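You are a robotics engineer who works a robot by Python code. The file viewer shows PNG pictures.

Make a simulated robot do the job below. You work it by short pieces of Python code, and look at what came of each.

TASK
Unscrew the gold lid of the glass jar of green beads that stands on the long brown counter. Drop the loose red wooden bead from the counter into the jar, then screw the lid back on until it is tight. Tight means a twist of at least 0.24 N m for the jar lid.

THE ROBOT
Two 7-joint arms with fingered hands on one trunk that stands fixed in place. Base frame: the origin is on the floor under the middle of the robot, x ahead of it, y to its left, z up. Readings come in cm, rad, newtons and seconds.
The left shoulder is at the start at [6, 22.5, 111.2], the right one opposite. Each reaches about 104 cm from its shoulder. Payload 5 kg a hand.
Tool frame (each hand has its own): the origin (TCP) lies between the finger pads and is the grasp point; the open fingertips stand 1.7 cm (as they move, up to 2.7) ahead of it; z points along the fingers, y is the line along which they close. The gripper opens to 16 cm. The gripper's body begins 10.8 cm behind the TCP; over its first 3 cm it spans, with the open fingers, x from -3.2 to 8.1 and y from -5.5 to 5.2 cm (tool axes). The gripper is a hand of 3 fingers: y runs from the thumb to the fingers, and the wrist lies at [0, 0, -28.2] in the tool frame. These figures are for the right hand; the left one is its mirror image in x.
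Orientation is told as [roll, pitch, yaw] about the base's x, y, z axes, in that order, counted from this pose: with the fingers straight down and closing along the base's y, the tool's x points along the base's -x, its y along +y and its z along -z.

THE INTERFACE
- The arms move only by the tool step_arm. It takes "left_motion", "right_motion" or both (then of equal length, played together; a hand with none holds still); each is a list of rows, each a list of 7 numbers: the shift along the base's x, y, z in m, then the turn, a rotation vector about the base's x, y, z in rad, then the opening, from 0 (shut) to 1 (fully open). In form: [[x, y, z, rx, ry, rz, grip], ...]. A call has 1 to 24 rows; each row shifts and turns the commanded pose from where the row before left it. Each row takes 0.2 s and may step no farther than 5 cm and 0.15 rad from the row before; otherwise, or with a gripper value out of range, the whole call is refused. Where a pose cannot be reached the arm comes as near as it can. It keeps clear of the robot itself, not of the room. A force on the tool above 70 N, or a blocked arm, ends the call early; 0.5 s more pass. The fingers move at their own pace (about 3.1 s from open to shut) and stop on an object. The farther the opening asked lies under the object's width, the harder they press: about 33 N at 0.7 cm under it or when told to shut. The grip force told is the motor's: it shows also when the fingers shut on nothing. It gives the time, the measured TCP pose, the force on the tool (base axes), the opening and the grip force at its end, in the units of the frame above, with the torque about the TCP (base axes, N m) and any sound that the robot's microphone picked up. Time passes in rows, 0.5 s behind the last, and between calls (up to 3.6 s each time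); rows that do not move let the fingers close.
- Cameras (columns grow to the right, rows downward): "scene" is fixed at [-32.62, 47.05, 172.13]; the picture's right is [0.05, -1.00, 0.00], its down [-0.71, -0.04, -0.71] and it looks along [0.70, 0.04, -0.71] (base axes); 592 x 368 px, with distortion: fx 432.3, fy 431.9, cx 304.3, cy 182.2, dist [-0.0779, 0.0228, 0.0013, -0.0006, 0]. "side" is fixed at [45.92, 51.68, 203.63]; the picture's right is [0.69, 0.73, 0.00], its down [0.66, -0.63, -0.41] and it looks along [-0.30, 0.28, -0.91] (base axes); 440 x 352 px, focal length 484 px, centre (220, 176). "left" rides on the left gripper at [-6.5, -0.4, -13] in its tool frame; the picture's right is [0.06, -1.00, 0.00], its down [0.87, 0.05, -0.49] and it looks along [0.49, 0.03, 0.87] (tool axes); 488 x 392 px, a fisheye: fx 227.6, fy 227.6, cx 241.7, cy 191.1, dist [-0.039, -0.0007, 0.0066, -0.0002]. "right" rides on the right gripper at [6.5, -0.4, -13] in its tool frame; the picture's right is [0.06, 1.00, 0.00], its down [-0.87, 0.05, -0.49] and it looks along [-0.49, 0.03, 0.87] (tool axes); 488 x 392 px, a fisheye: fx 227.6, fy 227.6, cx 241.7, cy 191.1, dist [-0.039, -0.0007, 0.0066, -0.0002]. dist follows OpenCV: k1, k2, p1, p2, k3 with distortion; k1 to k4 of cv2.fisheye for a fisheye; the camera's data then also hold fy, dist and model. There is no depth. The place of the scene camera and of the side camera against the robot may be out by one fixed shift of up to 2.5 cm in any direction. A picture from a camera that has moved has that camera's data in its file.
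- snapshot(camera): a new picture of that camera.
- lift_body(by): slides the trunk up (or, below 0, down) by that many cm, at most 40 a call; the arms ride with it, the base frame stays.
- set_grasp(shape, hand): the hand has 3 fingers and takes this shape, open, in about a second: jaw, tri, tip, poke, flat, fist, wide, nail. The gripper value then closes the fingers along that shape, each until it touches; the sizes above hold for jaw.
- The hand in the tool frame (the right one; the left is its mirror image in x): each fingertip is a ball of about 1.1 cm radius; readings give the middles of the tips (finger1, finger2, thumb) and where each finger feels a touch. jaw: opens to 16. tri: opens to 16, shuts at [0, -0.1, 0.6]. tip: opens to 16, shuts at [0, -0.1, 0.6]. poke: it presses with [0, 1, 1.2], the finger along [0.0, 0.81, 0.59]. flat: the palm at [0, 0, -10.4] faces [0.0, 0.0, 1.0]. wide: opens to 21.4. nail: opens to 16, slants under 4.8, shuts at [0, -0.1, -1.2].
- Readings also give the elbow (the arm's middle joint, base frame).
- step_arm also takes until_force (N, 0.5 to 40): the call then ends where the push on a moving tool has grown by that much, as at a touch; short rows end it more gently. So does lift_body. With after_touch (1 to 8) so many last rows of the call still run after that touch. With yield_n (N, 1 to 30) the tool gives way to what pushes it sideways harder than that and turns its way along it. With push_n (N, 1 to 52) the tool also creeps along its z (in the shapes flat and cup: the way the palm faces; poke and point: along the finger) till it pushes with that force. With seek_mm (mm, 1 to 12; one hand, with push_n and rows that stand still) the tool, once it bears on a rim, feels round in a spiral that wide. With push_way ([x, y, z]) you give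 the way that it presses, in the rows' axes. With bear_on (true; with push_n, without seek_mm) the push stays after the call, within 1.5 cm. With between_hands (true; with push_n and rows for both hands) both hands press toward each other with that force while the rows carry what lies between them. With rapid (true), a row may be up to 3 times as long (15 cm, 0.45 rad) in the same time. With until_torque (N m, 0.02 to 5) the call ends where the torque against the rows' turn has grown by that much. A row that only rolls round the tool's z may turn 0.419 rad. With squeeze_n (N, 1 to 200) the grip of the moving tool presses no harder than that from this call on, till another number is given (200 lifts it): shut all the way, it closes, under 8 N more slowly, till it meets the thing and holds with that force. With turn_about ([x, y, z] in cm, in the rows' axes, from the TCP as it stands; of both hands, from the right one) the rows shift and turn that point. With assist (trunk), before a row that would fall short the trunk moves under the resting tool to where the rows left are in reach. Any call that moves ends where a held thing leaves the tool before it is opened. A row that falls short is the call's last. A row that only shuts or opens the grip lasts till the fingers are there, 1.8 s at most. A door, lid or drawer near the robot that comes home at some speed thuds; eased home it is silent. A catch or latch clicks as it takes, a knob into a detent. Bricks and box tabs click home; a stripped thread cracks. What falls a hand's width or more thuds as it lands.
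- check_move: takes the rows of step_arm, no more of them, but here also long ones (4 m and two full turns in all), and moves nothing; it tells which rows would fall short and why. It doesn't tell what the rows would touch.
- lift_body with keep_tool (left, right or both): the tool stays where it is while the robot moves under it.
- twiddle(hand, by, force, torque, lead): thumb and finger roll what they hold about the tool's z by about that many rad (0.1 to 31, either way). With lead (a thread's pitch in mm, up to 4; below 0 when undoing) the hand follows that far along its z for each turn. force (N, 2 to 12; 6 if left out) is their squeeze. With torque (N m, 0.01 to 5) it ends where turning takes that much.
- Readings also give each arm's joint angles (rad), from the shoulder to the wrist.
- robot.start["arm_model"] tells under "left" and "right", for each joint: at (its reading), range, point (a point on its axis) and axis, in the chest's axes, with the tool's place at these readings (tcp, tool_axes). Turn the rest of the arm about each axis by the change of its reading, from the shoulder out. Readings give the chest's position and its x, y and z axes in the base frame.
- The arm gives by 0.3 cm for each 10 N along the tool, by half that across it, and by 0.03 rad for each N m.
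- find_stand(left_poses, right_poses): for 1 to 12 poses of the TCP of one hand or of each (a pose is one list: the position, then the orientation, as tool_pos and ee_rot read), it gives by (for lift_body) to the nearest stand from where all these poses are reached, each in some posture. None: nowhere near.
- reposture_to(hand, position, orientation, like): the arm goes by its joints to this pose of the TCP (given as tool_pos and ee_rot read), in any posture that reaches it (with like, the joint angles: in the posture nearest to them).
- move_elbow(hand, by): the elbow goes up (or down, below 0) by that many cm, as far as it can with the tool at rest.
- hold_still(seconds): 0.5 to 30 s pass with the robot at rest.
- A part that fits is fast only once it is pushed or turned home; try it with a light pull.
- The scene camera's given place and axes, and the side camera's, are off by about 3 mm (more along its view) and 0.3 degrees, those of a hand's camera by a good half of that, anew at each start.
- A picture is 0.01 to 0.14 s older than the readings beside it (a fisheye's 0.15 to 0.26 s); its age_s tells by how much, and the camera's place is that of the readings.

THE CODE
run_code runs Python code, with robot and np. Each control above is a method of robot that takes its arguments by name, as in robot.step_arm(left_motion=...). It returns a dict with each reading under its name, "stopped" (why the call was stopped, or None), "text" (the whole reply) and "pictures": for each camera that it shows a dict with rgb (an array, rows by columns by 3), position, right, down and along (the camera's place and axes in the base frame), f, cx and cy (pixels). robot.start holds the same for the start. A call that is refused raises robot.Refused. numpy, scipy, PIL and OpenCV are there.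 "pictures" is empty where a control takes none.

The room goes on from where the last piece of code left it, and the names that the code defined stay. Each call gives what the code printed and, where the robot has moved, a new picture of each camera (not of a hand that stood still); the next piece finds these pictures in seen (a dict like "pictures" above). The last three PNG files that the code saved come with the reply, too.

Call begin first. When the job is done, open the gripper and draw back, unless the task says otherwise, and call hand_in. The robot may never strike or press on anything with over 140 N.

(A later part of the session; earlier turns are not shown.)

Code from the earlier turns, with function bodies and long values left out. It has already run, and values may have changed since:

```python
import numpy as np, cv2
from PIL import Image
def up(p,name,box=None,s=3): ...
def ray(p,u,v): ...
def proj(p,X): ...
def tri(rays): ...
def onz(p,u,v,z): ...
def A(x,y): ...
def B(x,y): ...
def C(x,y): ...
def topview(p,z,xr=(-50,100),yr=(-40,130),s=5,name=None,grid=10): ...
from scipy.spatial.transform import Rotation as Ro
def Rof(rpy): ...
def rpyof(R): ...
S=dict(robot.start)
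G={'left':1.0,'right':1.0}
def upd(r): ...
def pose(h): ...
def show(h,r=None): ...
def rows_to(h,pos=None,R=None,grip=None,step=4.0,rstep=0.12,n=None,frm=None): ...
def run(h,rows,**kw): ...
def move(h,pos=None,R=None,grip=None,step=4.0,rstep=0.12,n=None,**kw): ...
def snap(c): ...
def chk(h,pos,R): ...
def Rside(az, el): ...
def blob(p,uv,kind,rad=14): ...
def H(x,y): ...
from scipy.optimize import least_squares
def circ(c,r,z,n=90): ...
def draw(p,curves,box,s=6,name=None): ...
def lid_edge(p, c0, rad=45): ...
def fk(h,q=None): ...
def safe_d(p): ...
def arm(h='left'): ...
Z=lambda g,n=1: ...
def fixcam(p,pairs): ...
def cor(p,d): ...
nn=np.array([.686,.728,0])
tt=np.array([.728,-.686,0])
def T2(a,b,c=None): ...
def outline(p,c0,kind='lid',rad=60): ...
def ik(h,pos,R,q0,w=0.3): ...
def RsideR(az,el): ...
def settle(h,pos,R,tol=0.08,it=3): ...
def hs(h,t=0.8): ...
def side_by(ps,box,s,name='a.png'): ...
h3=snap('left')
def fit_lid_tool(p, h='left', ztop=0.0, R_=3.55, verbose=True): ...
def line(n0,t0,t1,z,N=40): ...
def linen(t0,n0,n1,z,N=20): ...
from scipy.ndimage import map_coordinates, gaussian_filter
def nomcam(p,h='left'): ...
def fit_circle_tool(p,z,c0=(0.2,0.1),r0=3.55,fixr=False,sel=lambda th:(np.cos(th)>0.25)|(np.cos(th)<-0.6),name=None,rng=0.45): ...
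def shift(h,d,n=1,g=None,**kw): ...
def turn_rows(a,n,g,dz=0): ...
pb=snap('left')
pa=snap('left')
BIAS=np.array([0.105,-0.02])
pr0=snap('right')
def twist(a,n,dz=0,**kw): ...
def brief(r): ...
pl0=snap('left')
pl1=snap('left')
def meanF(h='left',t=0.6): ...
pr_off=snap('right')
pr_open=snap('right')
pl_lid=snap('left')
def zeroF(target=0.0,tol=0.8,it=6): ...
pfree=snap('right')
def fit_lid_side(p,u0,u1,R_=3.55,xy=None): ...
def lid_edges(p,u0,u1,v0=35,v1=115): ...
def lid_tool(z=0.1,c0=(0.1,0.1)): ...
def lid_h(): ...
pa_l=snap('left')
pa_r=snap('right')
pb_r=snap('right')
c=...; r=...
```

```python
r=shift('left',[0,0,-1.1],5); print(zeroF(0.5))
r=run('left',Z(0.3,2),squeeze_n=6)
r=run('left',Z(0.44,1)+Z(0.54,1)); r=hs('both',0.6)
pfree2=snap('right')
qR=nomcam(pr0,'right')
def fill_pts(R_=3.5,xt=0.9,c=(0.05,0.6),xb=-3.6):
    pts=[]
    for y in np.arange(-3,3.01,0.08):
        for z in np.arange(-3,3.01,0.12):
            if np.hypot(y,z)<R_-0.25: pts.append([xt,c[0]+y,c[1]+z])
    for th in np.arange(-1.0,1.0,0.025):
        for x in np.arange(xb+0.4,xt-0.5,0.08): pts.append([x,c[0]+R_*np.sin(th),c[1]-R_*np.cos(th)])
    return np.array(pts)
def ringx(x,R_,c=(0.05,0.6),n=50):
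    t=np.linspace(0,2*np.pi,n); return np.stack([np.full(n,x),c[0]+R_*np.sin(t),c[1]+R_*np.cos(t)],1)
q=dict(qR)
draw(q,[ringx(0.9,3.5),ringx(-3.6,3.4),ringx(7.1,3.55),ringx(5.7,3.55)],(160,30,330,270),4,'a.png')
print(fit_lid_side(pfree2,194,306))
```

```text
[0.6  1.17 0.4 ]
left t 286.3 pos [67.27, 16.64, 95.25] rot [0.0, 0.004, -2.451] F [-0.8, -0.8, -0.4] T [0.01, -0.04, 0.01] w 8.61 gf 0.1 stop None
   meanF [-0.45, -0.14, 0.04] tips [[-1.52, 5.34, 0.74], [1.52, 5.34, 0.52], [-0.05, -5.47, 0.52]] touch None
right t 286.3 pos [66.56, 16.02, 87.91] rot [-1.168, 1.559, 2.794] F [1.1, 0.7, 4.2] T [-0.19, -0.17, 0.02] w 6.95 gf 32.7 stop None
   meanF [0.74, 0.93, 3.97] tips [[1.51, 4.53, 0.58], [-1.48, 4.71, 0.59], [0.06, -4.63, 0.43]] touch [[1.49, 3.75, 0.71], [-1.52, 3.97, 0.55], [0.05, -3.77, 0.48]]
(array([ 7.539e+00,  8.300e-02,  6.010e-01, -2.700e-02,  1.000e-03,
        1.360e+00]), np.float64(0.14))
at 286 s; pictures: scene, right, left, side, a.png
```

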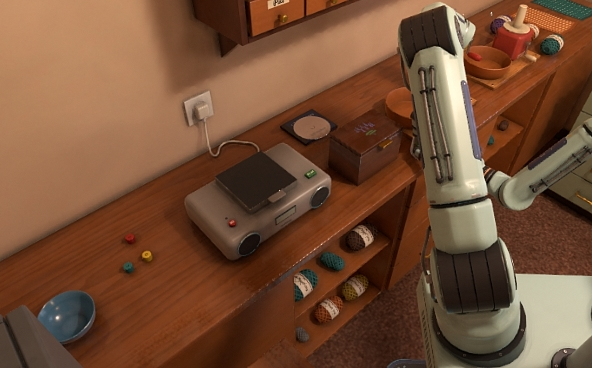

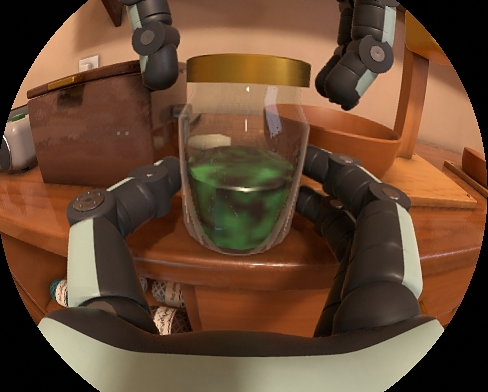

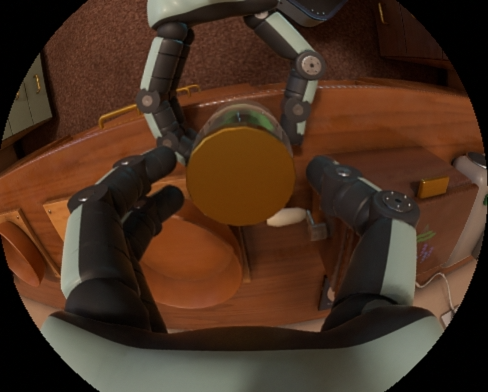

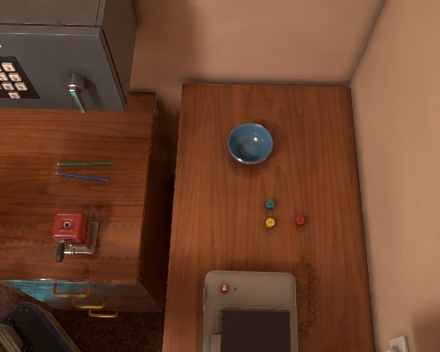

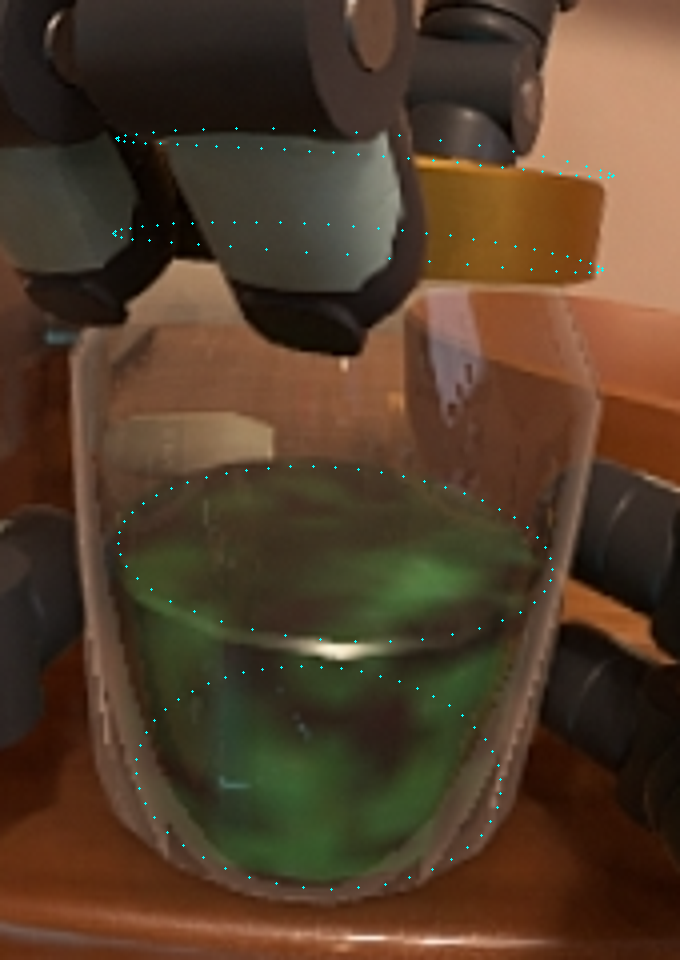

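```python
FP=fill_pts(3.5,0.85,(-0.05,0.55))
def feat(p):
    im=p['rgb'].astype(float); f=(im[...,1]-im[...,0])/(im[...,1]+im[...,0]+20)
    return gaussian_filter(f,1.0)-gaussian_filter(f,6)
def reg(pa,pb):
    fa,fb=feat(pa),feat(pb); uv=proj(qR,FP); va=map_coordinates(fa,[uv[:,1],uv[:,0]],order=1); c0=np.array([0,-0.05,0.55])
    def res(x):
        X=(FP-c0)@Ro.from_rotvec(x[:3]).as_matrix().T+c0+x[3:6]; uv=proj(qR,X)
        return map_coordinates(fb,[uv[:,1],uv[:,0]],order=1)*x[6]-va
    s=least_squares(res,[0,0,0,0,0,0,1.],loss='soft_l1',f_scale=0.01,x_scale=[.01,.01,.01,.05,.05,.05,.1],diff_step=None)
    ax=Ro.from_rotvec(s.x[:3]).apply([1,0,0]); return 'spin %.3f ty %.3f tz %.3f shift %s'%(s.x[0],ax[1],ax[2],s.x[3:6].round(2))
for nm,p in [('tight',pr0),('pulled',pr_open),('free',pfree),('free2',pfree2)]:
    print(nm,reg(pr_off,p))
# lid edges for the tight state from the visible parts
Image.fromarray(np.vstack([np.array(Image.fromarray(p['rgb']).crop((170,45,325,130)).resize((930,510),Image.BICUBIC)) for p in [pr_off,pr_open,pfree2]])).save('a.png')
```

```text
tight spin -0.006 ty -0.004 tz -0.008 shift [-0.02 -0.05  0.04]
pulled spin -0.006 ty 0.002 tz -0.006 shift [ 0.01 -0.06  0.01]
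free spin 0.004 ty -0.005 tz 0.021 shift [ 0.05  0.02 -0.03]
free2 spin 0.002 ty -0.008 tz 0.027 shift [ 0.06 -0.03 -0.01]
at 286 s; pictures: a.png
```

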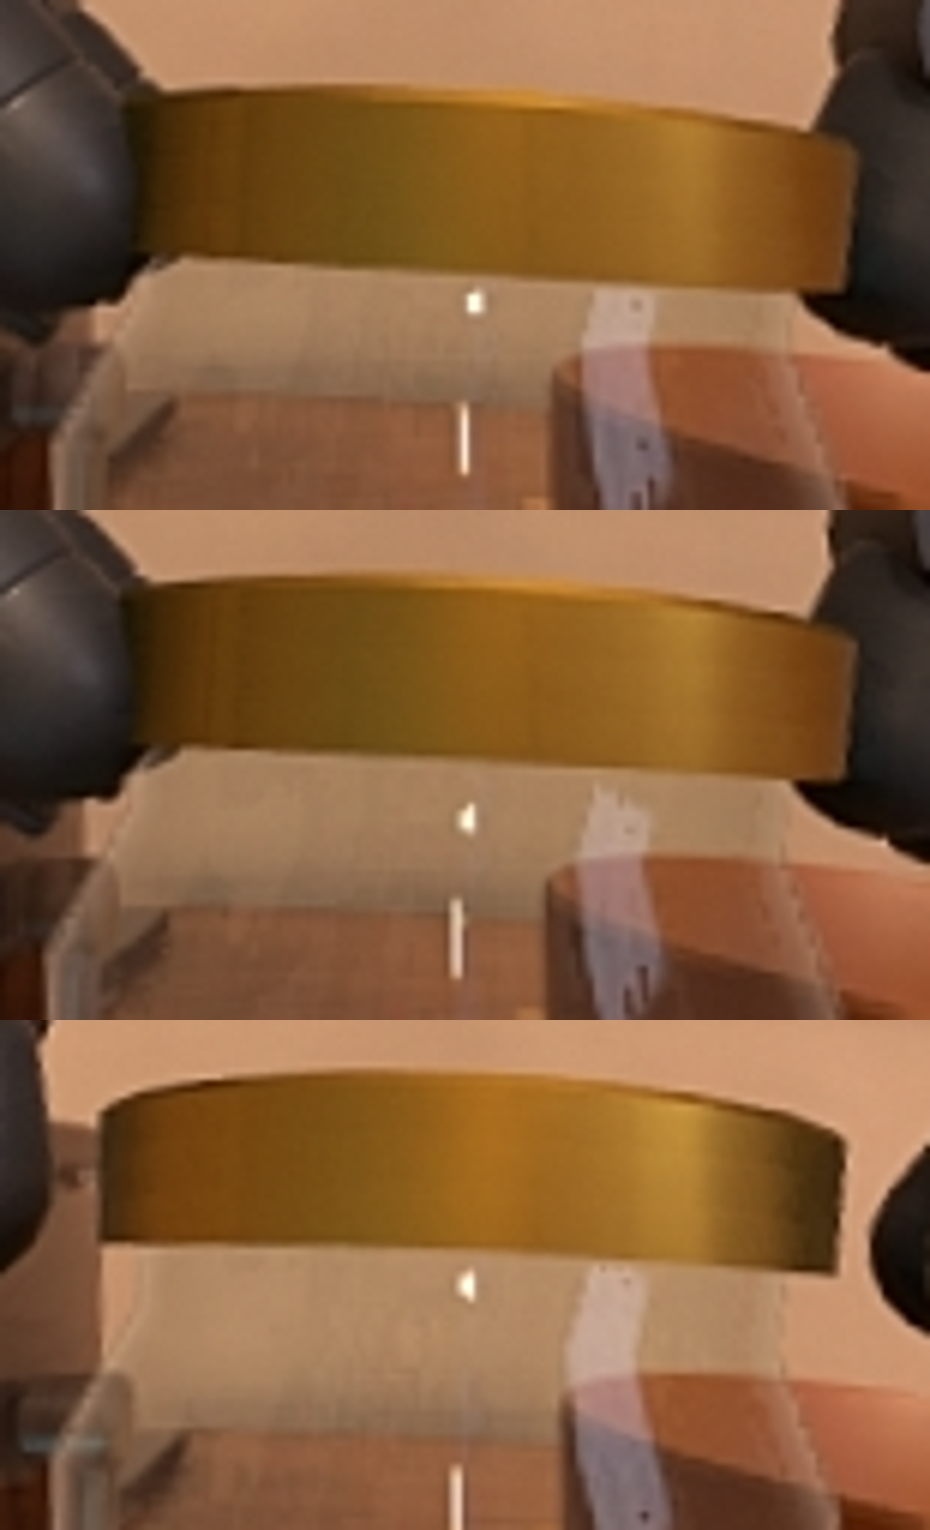

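```python
c=lid_tool(); P0,Rt=pose('left'); LC=P0+Rt@np.r_[c[:2]-BIAS,0.0]; print(LC)
r=shift('left',[0,0,3.0],3)
r=run('left',Z(0.0,2),squeeze_n=30)
Ry=Rof([0,0,-np.pi/2])
r=move('left',[LC[0]+3.8,LC[1],98.0],Ry,step=1.0)
print(S['left_fingertips'])
pl=snap('left'); up(pl,'a.png',(130,60,360,290),4)
r=shift('left',[0,0,-1.6],16,until_force=2); r=hs('both',0.6)
def state():
    p=snap('right'); return fit_lid_side(p,198,300)[0][[0,3,4]].round(3).tolist(),reg(pr_off,p)
print(state())
up(snap('right'),'b.png',(160,0,360,270),4)
```

```text
[67.39370626 16.52169211 95.25008   ]
left t 293.2 pos [71.18, 16.65, 98.16] rot [-0.004, 0.001, -1.57] F [-0.3, 0.0, 0.4] T [0.02, 0.02, -0.01] w 0.03 gf 29.1 stop None
[[-1.55, 0.39, 0.48], [1.54, 0.51, 0.46], [-0.02, -0.5, 0.32]]
left t 297.4 pos [71.15, 16.58, 97.29] rot [-0.002, 0.0, -1.574] F [1.4, 0.1, 1.0] T [0.0, -0.01, 0.01] w 0.03 gf 30.1 stop None
   meanF [-0.17, 0.04, 0.29] tips [[-1.55, 0.39, 0.48], [1.54, 0.51, 0.46], [-0.02, -0.5, 0.32]] touch None
right t 297.4 pos [66.43, 16.08, 87.96] rot [-0.876, 1.564, 3.085] F [0.0, -0.1, 0.2] T [-0.13, -0.08, 0.0] w 6.95 gf 33.2 stop None
   meanF [-0.13, 0.95, 0.56] tips [[1.51, 4.53, 0.58], [-1.48, 4.71, 0.59], [0.06, -4.63, 0.43]] touch [[1.5, 3.75, 0.7], [-1.47, 3.95, 0.54], [0.02, -3.81, 0.5]]
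([7.546, -0.028, 0.0], 'spin 0.004 ty -0.005 tz 0.030 shift [ 0.05 -0.03 -0.02]')
at 298 s; pictures: scene, right, left, side, a.png, b.png
```

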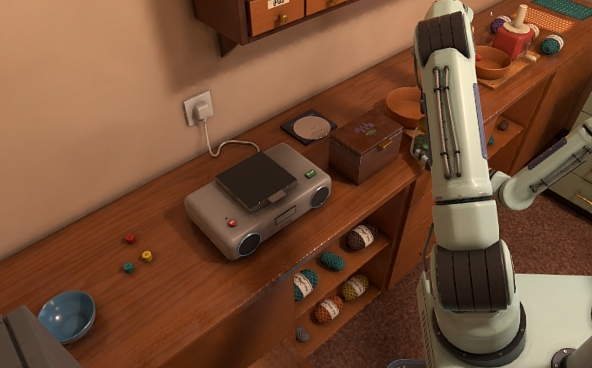

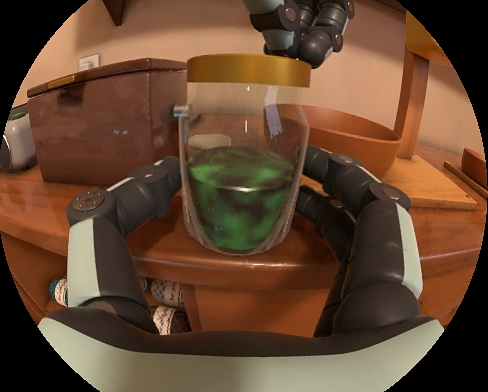

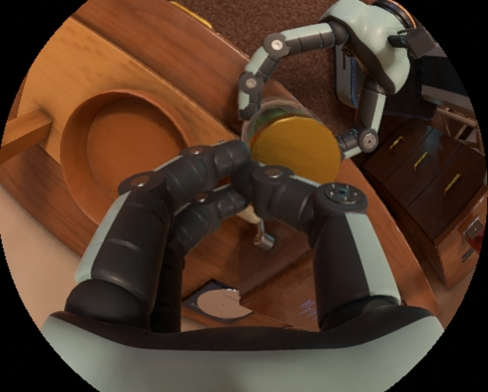

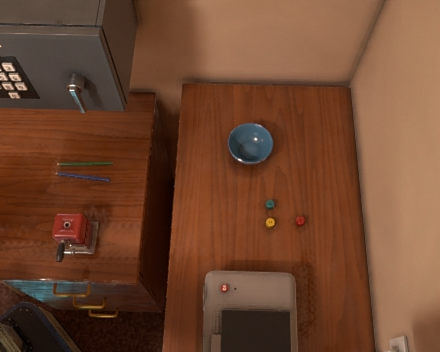

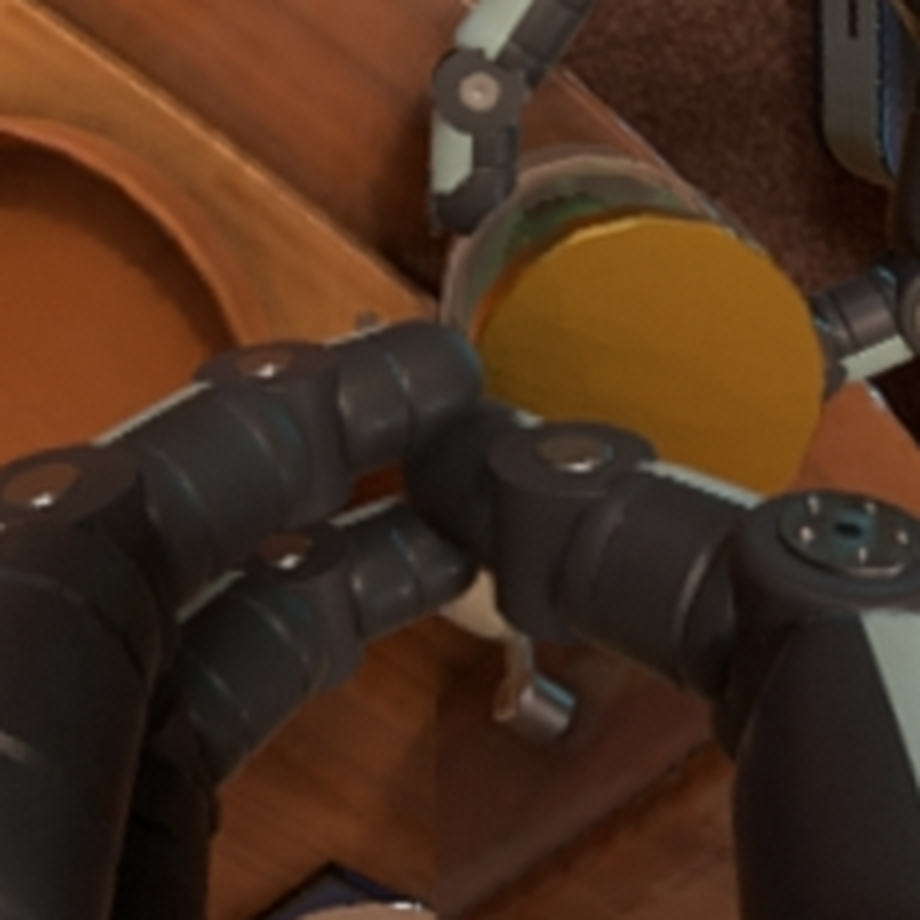

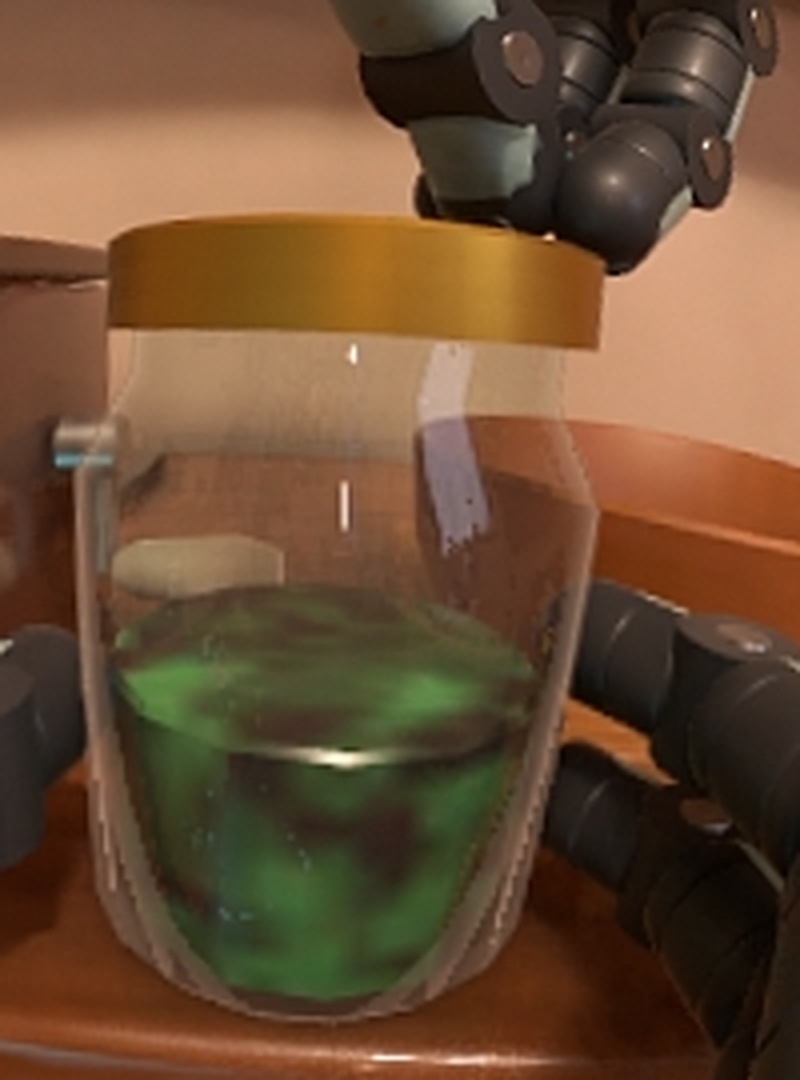

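```python
r=shift('left',[0,0,0.8],2)
r=run('left',Z(0.1,2),squeeze_n=40); print(S['left_fingertips'])
ty=-S['left_fingertips'][2][1]
r=move('left',[LC[0]+2.6+ty,LC[1],97.9],Ry,step=1.0)
r=shift('left',[0,0,-1.4],14,until_force=2); r=hs('left',0.6)
for i in range(14):
    r=shift('left',[0,0,-0.2]); rr=upd(robot.hold_still(seconds=0.5)); F=np.array(S['left_mean force'])
    print(S['left_tool_pos'],F,S['right_mean force'],S['left_fingertips'][2],rr.get('left_touch'),state(),r['stopped'])
    if F[2]>33 or r['stopped'] or np.hypot(F[0],F[1])>10: break
up(snap('right'),'b.png',(160,0,360,270),4)
```

```text
[[-1.55, 1.76, 0.57], [1.55, 1.78, 0.6], [-0.05, -2.0, 0.53]]
left t 303.1 pos [72.09, 16.42, 98.01] rot [-0.004, 0.003, -1.566] F [-0.7, 0.5, 0.1] T [0.01, 0.01, 0.03] w 1.58 gf 0.0 stop None
left t 305.4 pos [72.2, 16.4, 97.44] rot [-0.004, 0.001, -1.566] F [-0.1, -0.6, 0.2] T [0.01, 0.03, 0.02] w 1.53 gf 0.1 stop None
   meanF [-0.48, 0.4, 0.86] tips [[-1.55, 1.76, 0.57], [1.55, 1.78, 0.6], [-0.05, -2.0, 0.53]] touch [None, None, [-0.72, -2.32, 1.93]]
[72.19, 16.4, 97.41] [-0.11  0.38  4.23] [-0.06, -0.15, 0.13] [-0.05, -2.0, 0.53] [None, None, [-0.71, -2.36, 1.91]] ([7.621, -0.035, -0.018], 'spin 0.003 ty -0.004 tz 0.030 shift [ 0.05 -0.03 -0.02]') None
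[72.24, 16.39, 97.39] [-2.17  0.83  8.4 ] [1.67, 0.29, -0.23] [-0.05, -2.0, 0.53] [None, None, [-0.64, -2.35, 1.85]] ([7.617, -0.034, -0.015], 'spin 0.005 ty -0.003 tz 0.032 shift [ 0.05 -0.03 -0.02]') None
[72.11, 16.39, 97.27] [-2.18  1.45 11.21] [2.28, -0.57, -0.26] [0.05, -1.93, 0.5] [None, None, [-0.73, -2.15, 1.8]] ([7.613, -0.033, -0.015], 'spin 0.004 ty -0.003 tz 0.032 shift [ 0.05 -0.02 -0.02]') None
[72.17, 16.41, 97.29] [-1.94  1.36 14.75] [2.25, -0.41, -1.2] [0.05, -2.02, 0.55] [None, None, [-0.68, -2.19, 1.94]] ([7.612, -0.034, -0.016], 'spin 0.004 ty -0.003 tz 0.030 shift [ 0.05 -0.02 -0.02]') None
[72.11, 16.41, 97.26] [-1.59  2.19 17.86] [2.5, -1.05, -1.72] [0.01, -1.81, 0.34] [None, None, [-0.7, -2.16, 1.76]] ([7.625, -0.035, -0.019], 'spin 0.004 ty -0.004 tz 0.031 shift [ 0.04 -0.02 -0.01]') None
[72.05, 16.54, 97.53] [-2.22  2.44 22.39] [3.06, -0.77, -1.67] [0.03, -1.94, 0.43] [None, None, [-0.63, -2.11, 1.87]] ([7.598, -0.033, -0.014], 'spin 0.004 ty -0.004 tz 0.031 shift [ 0.05 -0.02 -0.02]') None
[72.1, 16.45, 97.37] [-1.74  2.54 25.28] [3.33, -0.39, -2.4] [0.04, -1.98, 0.48] [None, None, [-0.6, -2.23, 1.74]] ([7.612, -0.035, -0.017], 'spin 0.005 ty -0.004 tz 0.031 shift [ 0.04 -0.02 -0.01]') None
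[72.06, 16.45, 97.37] [-1.58  2.59 27.82] [3.25, 0.1, -2.88] [0.04, -1.98, 0.48] [None, None, [-0.63, -2.21, 1.83]] ([7.583, -0.032, -0.012], 'spin 0.006 ty -0.004 tz 0.030 shift [ 0.04 -0.02 -0.01]') None
[72.1, 16.45, 97.39] [-2.04  3.38 33.67] [3.8, -0.34, -2.85] [-0.01, -1.99, 0.47] [None, None, [-0.54, -2.22, 1.83]] ([7.607, -0.035, -0.016], 'spin 0.005 ty -0.005 tz 0.030 shift [ 0.04 -0.01 -0.01]') None
at 314 s; pictures: scene, right, left, side, b.png
```

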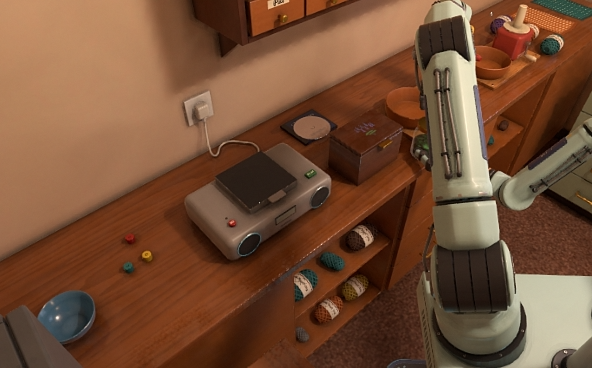

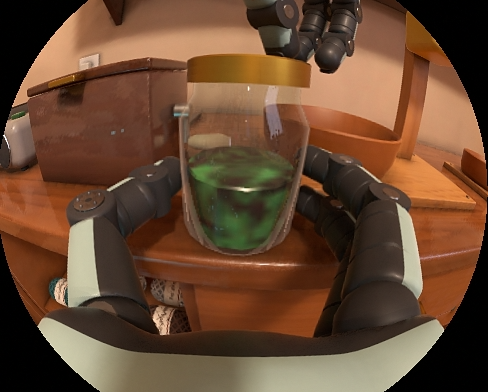

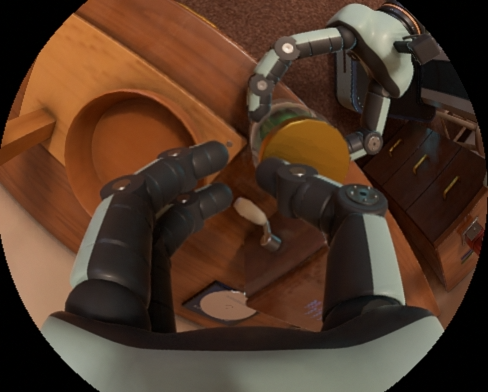

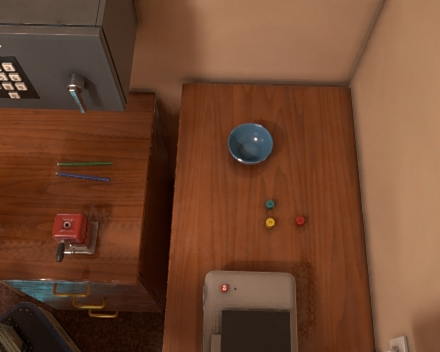

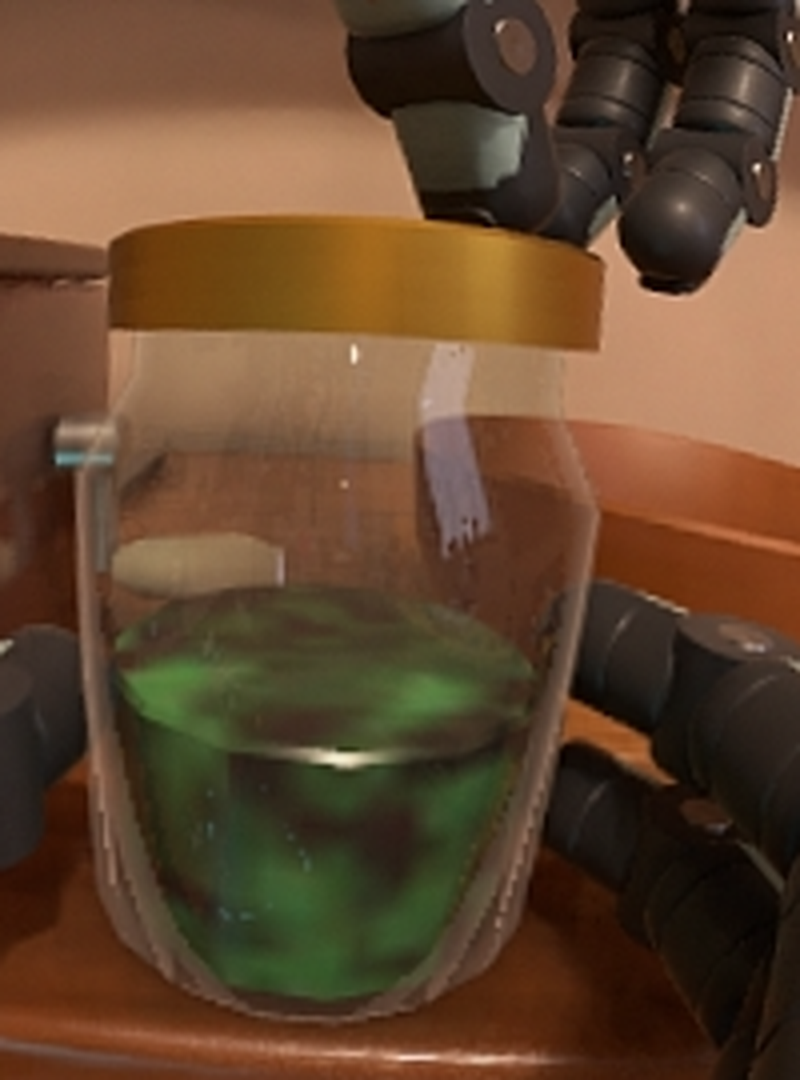

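```python
r=shift('left',[0,0,3.0],8); show('left')
for k,v in S.items():
    if k not in robot.start: print(k,':',v)
print(state())
```

```text
left t 316.5 pos [72.21, 16.44, 98.8] rot [0.001, 0.0, -1.569] F [0.2, 0.4, -0.6] T [0.01, 0.05, -0.01] w 1.55 gf 0.0 stop None
left joints allow a turn about the tool's z of : [2.967, -4.712]
left hand out of reach, approached as far as the arm can : row 1
left_mean force : [-2.04, 3.38, 33.67]
right_mean force : [3.8, -0.34, -2.85]
left_touch : [None, None, [-0.54, -2.22, 1.83]]
right joints allow a turn about the tool's z of : [6.283, -1.92]
stopped in row 9 (left hand) : the force on the tool changed by as much as was asked; the commanded pose now lies on the row's line, as far along as the tool got
stopped in row 13 (left hand) : the force on the tool changed by as much as was asked; the commanded pose now lies on the row's line, as far along as the tool got
stopped in row 16 (left hand) : the force on the tool changed by as much as was asked; the commanded pose now lies on the row's line, as far along as the tool got
right_touch : [[1.52, 3.82, 0.62], [-1.52, 3.98, 0.63], [0.02, -3.77, 0.52]]
stopped in row 3 (left hand) : the force on the tool changed by as much as was asked; the commanded pose now lies on the row's line, as far along as the tool got
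stopped in row 4 (left hand) : the force on the tool changed by as much as was asked; the commanded pose now lies on the row's line, as far along as the tool got
stopped in row 11 (left hand) : the force on the tool changed by as much as was asked; the commanded pose now lies on the row's line, as far along as the tool got
stopped in row 6 (left hand) : the force on the tool changed by as much as was asked; the commanded pose now lies on the row's line, as far along as the tool got
([7.531, -0.026, 0.001], 'spin 0.003 ty -0.004 tz 0.029 shift [ 0.05 -0.03 -0.02]')
at 317 s; pictures: scene, right, left, side
```

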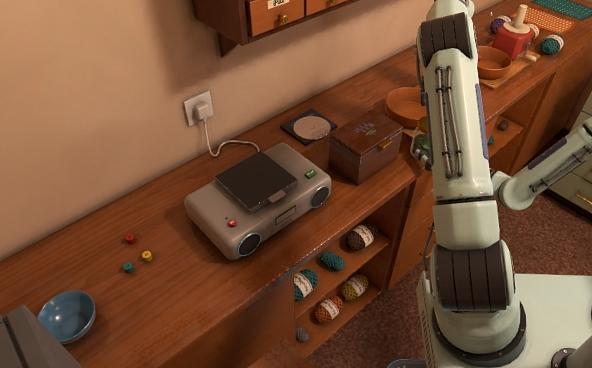

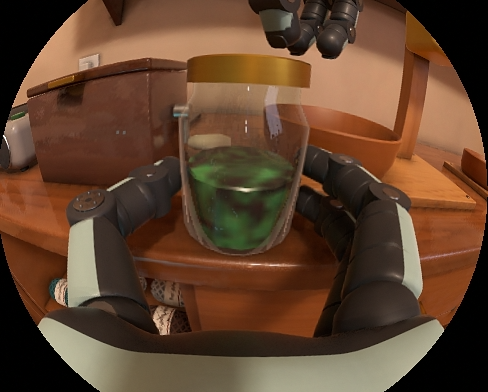

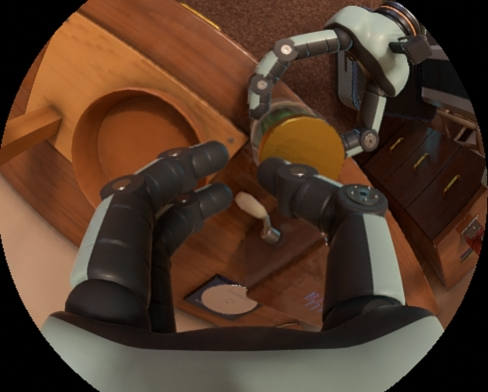

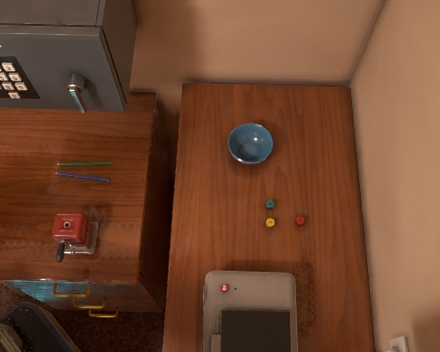

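```python
def regrip(yaw,z=95.25,sq=40,LC=None):
    p0=pose('left')[0]
    if p0[2]<97.5: shift('left',[0,0,98-p0[2]],3)
    move('left',[LC[0],LC[1],98.3],Rof([0,0,yaw]),grip=0.56,step=1.5)
    run('left',Z(0.56,1))
    move('left',[LC[0],LC[1],z],Rof([0,0,yaw]),step=0.7,until_force=3)
    c=lid_tool(); print('lid in tool',c); Rt=pose('left')[1]
    shift('left',Rt@np.array([c[0]-BIAS[0],c[1]-BIAS[1]-0.2,0]))
    run('left',Z(0.3,4),squeeze_n=min(10,sq))
    if sq>10: run('left',Z(0.3,3),squeeze_n=sq)
    hs('both',0.6); c=lid_tool(); print('lid in tool',c); return c
c=regrip(-2.33,LC=LC)
print(zeroF(-3.0)); print(state())
def rock(ax,a):
    Rt=pose('left')[1]
    return run('left',[[0,0,0,*(np.array(ax)*a),G['left']]],turn_about=[float(x) for x in Rt@np.array([0,0.2,0.8])])
for i in range(8):
    r=rock(nn,0.015); F=meanF(); T=np.array(S['left_torque']); print('Mn %.2f Mt %.2f Mz %.2f'%(T@nn,T@tt,T[2]),F,S['right_mean force'],state(),lid_tool())
    if abs(T@nn)>0.8 or np.hypot(F[0],F[1])>14: break
up(snap('right'),'b.png',(160,0,360,270),4)
```

```text
left t 318.4 pos [67.19, 16.61, 98.22] rot [0.003, 0.002, -2.334] F [0.2, 0.4, -0.3] T [0.02, 0.01, -0.03] w 8.83 gf 0.0 stop None
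left t 320.2 pos [67.4, 16.47, 95.03] rot [-0.006, -0.007, -2.329] F [0.6, -0.4, -0.2] T [0.02, 0.02, 0.0] w 8.83 gf 0.1 stop None
lid in tool [-0.005 -0.201  3.529]
left t 324.1 pos [67.24, 16.67, 95.27] rot [-0.003, -0.004, -2.328] F [-2.6, 1.2, 0.7] T [0.0, -0.01, 0.0] w 6.03 gf 32.9 stop None
   meanF [-1.72, 1.42, -0.18] tips [[-1.5, 3.96, 0.61], [1.56, 4.06, 0.65], [0.05, -4.19, 0.43]] touch [[-1.14, 3.22, 0.56], [1.2, 3.37, 0.62], [0.14, -3.29, 0.44]]
right t 324.1 pos [66.47, 16.05, 87.98] rot [-0.962, 1.561, 2.997] F [1.9, -0.1, 2.5] T [0.03, 0.07, -0.04] w 6.95 gf 33.1 stop None
   meanF [1.42, -0.87, 1.65] tips [[1.49, 4.53, 0.63], [-1.48, 4.71, 0.59], [0.06, -4.63, 0.43]] touch [[1.45, 3.84, 0.74], [-1.56, 3.97, 0.61], [-0.04, -3.68, 0.52]]
lid in tool [0.285 0.296 3.65 ]
[-0.83  1.32 -2.49]
([7.515, -0.02, 0.008], 'spin 0.000 ty -0.003 tz 0.026 shift [ 0.06 -0.01 -0.01]')
Mn -0.12 Mt 0.00 Mz 0.08 [-0.54  0.84 -3.23] [1.03, -0.64, 4.45] ([7.51, -0.019, 0.011], 'spin 0.002 ty -0.000 tz 0.028 shift [ 0.06 -0.02 -0.01]') [0.275 0.299 3.648]
Mn -0.24 Mt -0.02 Mz 0.02 [-0.49  0.06 -3.84] [0.84, -0.3, 5.33] ([7.508, -0.017, 0.013], 'spin 0.002 ty 0.001 tz 0.028 shift [ 0.06 -0.02 -0.01]') [0.267 0.309 3.638]
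Mn -0.38 Mt 0.00 Mz 0.04 [-0.72  0.07 -2.93] [0.58, 0.04, 3.7] ([7.511, -0.015, 0.01], 'spin 0.000 ty 0.001 tz 0.026 shift [ 0.06 -0.02 -0.01]') [0.27  0.308 3.638]
Mn -0.53 Mt -0.01 Mz 0.02 [-0.8   0.03 -3.41] [0.9, -0.05, 4.83] ([7.501, -0.013, 0.015], 'spin 0.003 ty 0.004 tz 0.029 shift [ 0.07 -0.03 -0.01]') [0.264 0.319 3.635]
Mn -0.57 Mt -0.02 Mz 0.12 [ 0.    0.08 -2.97] [-0.05, -0.21, 4.56] ([7.505, -0.012, 0.01], 'spin 0.003 ty 0.007 tz 0.024 shift [ 0.06 -0.03 -0.  ]') [0.27  0.323 3.642]
Mn -0.74 Mt -0.02 Mz 0.04 [-0.13 -0.43 -2.05] [-0.12, -0.34, 4.75] ([7.505, -0.01, 0.012], 'spin 0.004 ty 0.008 tz 0.026 shift [ 0.06 -0.03 -0.01]') [0.265 0.321 3.634]
Mn -0.82 Mt 0.00 Mz 0.05 [ 0.16 -0.46 -2.42] [-0.19, 0.13, 4.85] ([7.503, -0.009, 0.014], 'spin 0.002 ty 0.009 tz 0.029 shift [ 0.06 -0.02 -0.01]') [0.27  0.29  3.638]
at 334 s; pictures: scene, right, left, side, b.png
```

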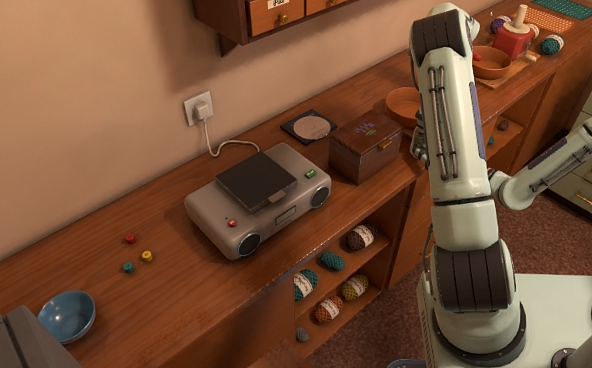

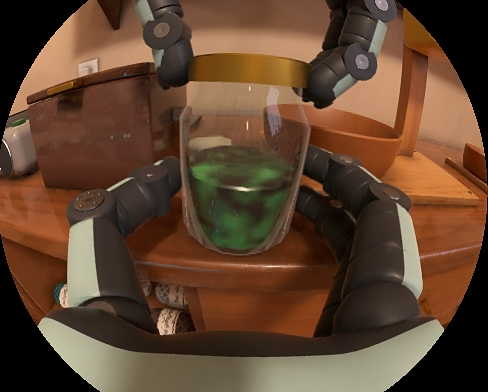

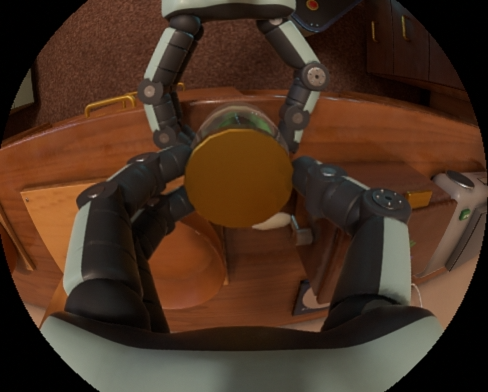

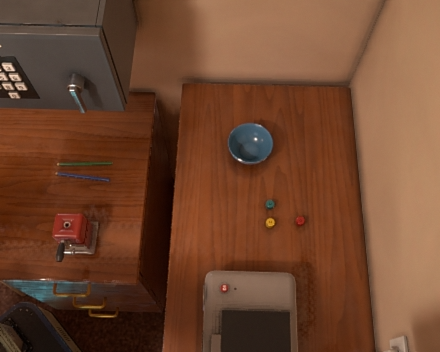

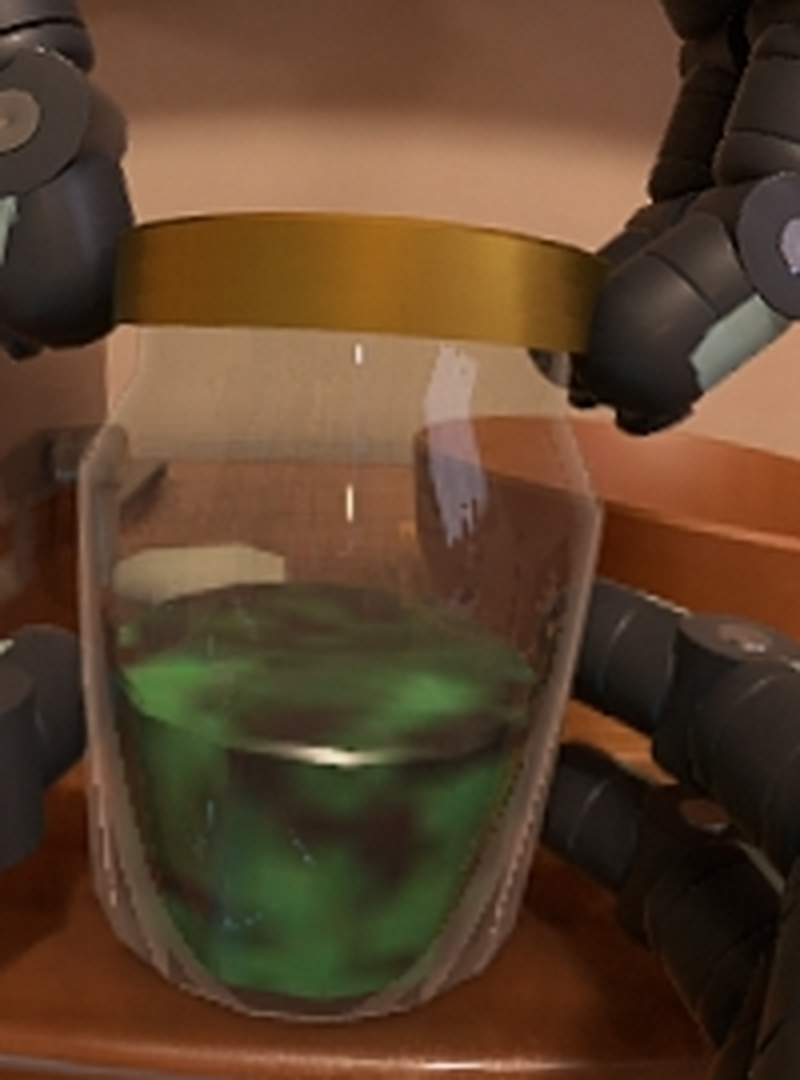

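```python
r=rock(nn,-0.105); print(zeroF(0.0)); show('left')
r=run('left',Z(0.3,2),squeeze_n=6)
r=run('left',Z(0.44,1)+Z(0.5,1))
r=shift('left',[0,0,0.5],2)
c=lid_tool(z=0.45); print(c)
r=run('left',Z(0.3,4),squeeze_n=5); r=hs('both',0.6)
pa_r=snap('right')
for i in range(6):
    r=shift('left',[0,0,0.07]); F=meanF(); print(S['left_tool_pos'],F,S['right_mean force'],state(),r['stopped'])
    if F[2]<-3.2: break
side_by([pa_r,snap('right')],(160,20,340,130),4,'b.png')
```

```text
[-1.7   1.7  -0.44]
left t 337.6 pos [67.16, 16.56, 95.2] rot [-0.01, -0.001, -2.327] F [-1.2, 1.5, -0.1] T [0.05, 0.08, 0.05] w 5.99 gf 33.1 stop None
[0.21  0.2   3.581]
left t 343.9 pos [67.19, 16.62, 95.83] rot [-0.009, -0.001, -2.327] F [-0.5, 1.2, -0.2] T [0.03, 0.04, 0.01] w 6.44 gf 5.0 stop None
   meanF [-0.41, 0.37, -0.54] tips [[-1.48, 4.2, 0.64], [1.42, 4.3, 0.69], [0.04, -4.54, 0.49]] touch [[-1.09, 3.36, 0.43], [1.09, 3.65, 0.35], [0.12, -3.49, 0.59]]
right t 343.9 pos [66.57, 15.96, 88.03] rot [-0.582, 1.563, -2.904] F [1.5, -1.5, 1.3] T [-0.09, -0.12, -0.01] w 6.95 gf 32.6 stop None
   meanF [1.25, -0.87, 0.61] tips [[1.46, 4.43, 0.59], [-1.48, 4.71, 0.59], [0.06, -4.63, 0.43]] touch [[1.46, 3.8, 0.73], [-1.44, 3.97, 0.59], [0.16, -3.71, 0.53]]
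[67.2, 16.62, 95.86] [-0.45  0.44  0.19] [1.13, -0.67, 1.11] ([7.532, -0.024, 0.004], 'spin 0.003 ty -0.004 tz 0.030 shift [ 0.06 -0.02 -0.02]') None
[67.06, 16.58, 95.75] [ 0.39  0.63 -0.55] [-0.1, -0.75, 1.18] ([7.538, -0.025, 0.0], 'spin 0.002 ty -0.004 tz 0.027 shift [ 0.05 -0.02 -0.01]') None
[67.12, 16.59, 95.89] [ 0.1   0.21 -1.63] [-0.33, -0.51, 1.03] ([7.535, -0.024, 0.002], 'spin 0.004 ty -0.002 tz 0.029 shift [ 0.06 -0.03 -0.02]') None
[67.15, 16.48, 95.98] [-0.22  0.78 -2.12] [0.28, -0.94, 1.58] ([7.535, -0.023, -0.0], 'spin 0.001 ty -0.003 tz 0.024 shift [ 0.05 -0.02 -0.01]') None
[67.16, 16.41, 96.0] [-0.3   0.77 -2.02] [-0.12, -0.52, 1.58] ([7.542, -0.024, -0.001], 'spin 0.002 ty -0.002 tz 0.026 shift [ 0.06 -0.02 -0.01]') None
[67.27, 16.53, 96.15] [-0.16  0.41 -2.53] [0.01, -0.68, 1.58] ([7.539, -0.025, -0.0], 'spin 0.002 ty -0.003 tz 0.027 shift [ 0.06 -0.02 -0.01]') None
at 350 s; pictures: scene, right, left, side, b.png
```

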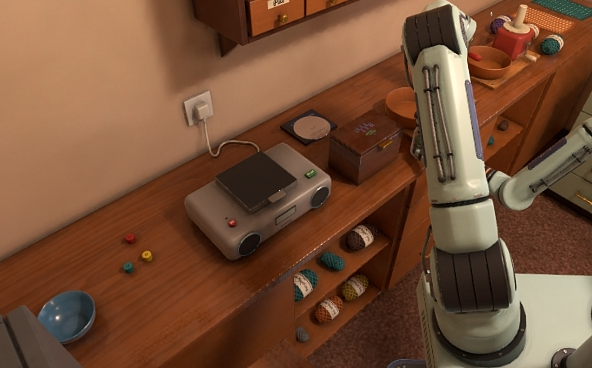

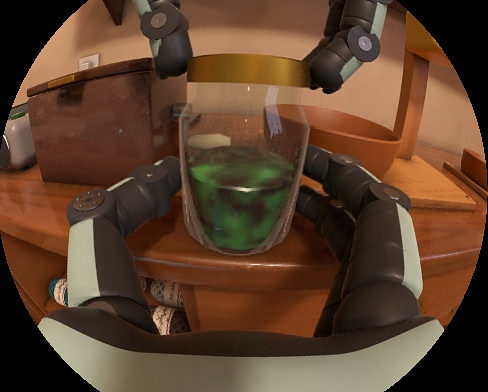

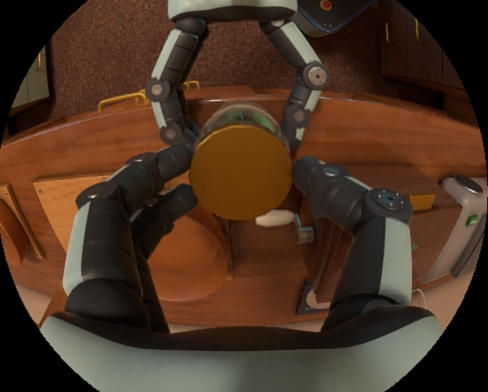

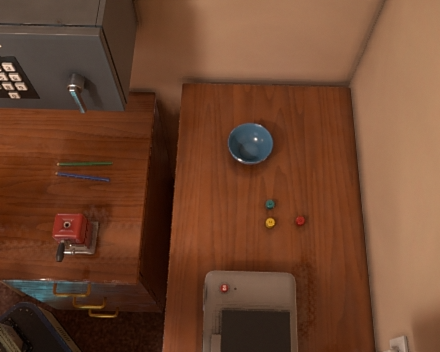

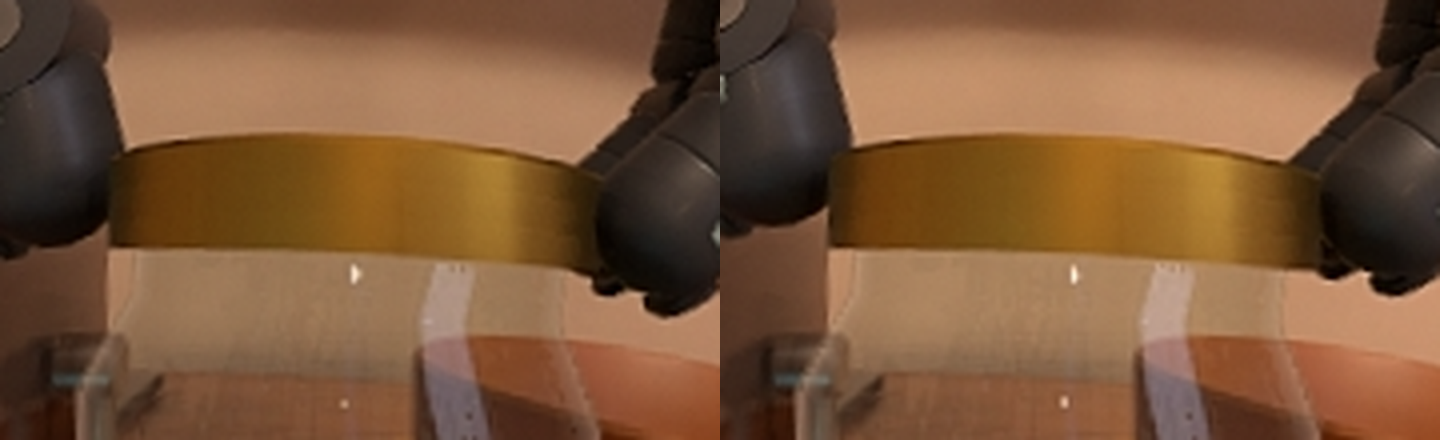

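```python
r=run('left',Z(0.46,1)+Z(0.56,1))
pnow=snap('left')
def facets(p,z=0.05,Ns=(12,14,16,18,20,24)):
    c,_=fit_circle_tool(p,z,c0=(0.25,0.2),rng=0.5)
    q=nomcam(p); im=gaussian_filter(p['rgb'].astype(float),(0.5,0.5,0)); f=im[...,0]+im[...,1]-1.5*im[...,2]
    th=np.linspace(-1.15,1.15,120); th=np.r_[th,np.linspace(np.pi-0.8,np.pi+0.8,80)]
    rr=[]
    for t in th:
        rs=c[2]+np.linspace(-0.2,0.2,81)
        X=np.stack([c[0]+rs*np.cos(t),c[1]+rs*np.sin(t),np.full(len(rs),z)],1)
        uv=proj(q,X); v=map_coordinates(f,[uv[:,1],uv[:,0]],order=3); g=np.clip(-np.gradient(v),0,None)**2
        rr.append((g*rs).sum()/(g.sum()+1e-9))
    rr=np.array(rr); rr[:120]-=gaussian_filter(rr[:120],12,mode='nearest'); rr[120:]-=gaussian_filter(rr[120:],12,mode='nearest')
    Rt=np.stack([p['right'],p['down'],p['along']],1)@np.linalg.inv(np.stack([q['right'],q['down'],q['along']],1))
    yaw=rpyof(Rt)[2]
    w=np.stack([np.cos(th),np.sin(th),0*th],1)@Rt.T; ang=np.arctan2(w[:,1],w[:,0])
    out={}
    for N in Ns:
        a=np.mean(rr*np.exp(1j*N*ang)); out[N]=(round(abs(a)*2,3),round(np.angle(a)/N,3))
    return round(yaw,3),{k:(float(a),float(b)) for k,(a,b) in out.items()}
for nm,p in [('h3',h3),('pb',pb),('pa',pa),('pl0',pl0),('pl1',pl1),('pulled',pl_lid),('pa_l',pa_l),('now',pnow)]:
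    print(nm,facets(p))
```

```text
h3 (np.float64(2.185), {12: (0.01, -0.178), 14: (0.006, -0.188), 16: (0.01, -0.063), 18: (0.022, -0.134), 20: (0.009, 0.127), 24: (0.004, 0.115)})
pb (np.float64(-0.954), {12: (0.003, 0.079), 14: (0.004, -0.105), 16: (0.012, 0.092), 18: (0.011, -0.07), 20: (0.009, 0.092), 24: (0.003, 0.009)})
pa (np.float64(1.929), {12: (0.003, 0.137), 14: (0.006, -0.043), 16: (0.005, 0.013), 18: (0.015, -0.12), 20: (0.005, 0.085), 24: (0.003, -0.034)})
pl0 (np.float64(2.061), {12: (0.004, -0.235), 14: (0.004, 0.048), 16: (0.008, 0.094), 18: (0.019, -0.037), 20: (0.008, -0.147), 24: (0.001, 0.075)})
pl1 (np.float64(2.672), {12: (0.003, -0.045), 14: (0.009, -0.07), 16: (0.015, -0.125), 18: (0.021, -0.144), 20: (0.012, -0.151), 24: (0.002, 0.108)})
pulled (np.float64(0.89), {12: (0.003, 0.06), 14: (0.002, 0.191), 16: (0.017, 0.092), 18: (0.026, -0.169), 20: (0.012, -0.078), 24: (0.004, 0.068)})
pa_l (np.float64(-2.396), {12: (0.011, 0.007), 14: (0.002, -0.124), 16: (0.007, 0.161), 18: (0.013, -0.112), 20: (0.001, -0.054), 24: (0.005, 0.021)})
now (np.float64(-2.327), {12: (0.013, -0.068), 14: (0.008, -0.113), 16: (0.006, 0.143), 18: (0.024, -0.122), 20: (0.012, -0.021), 24: (0.007, -0.014)})
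at 352 s; pictures: scene, right, left, side
```

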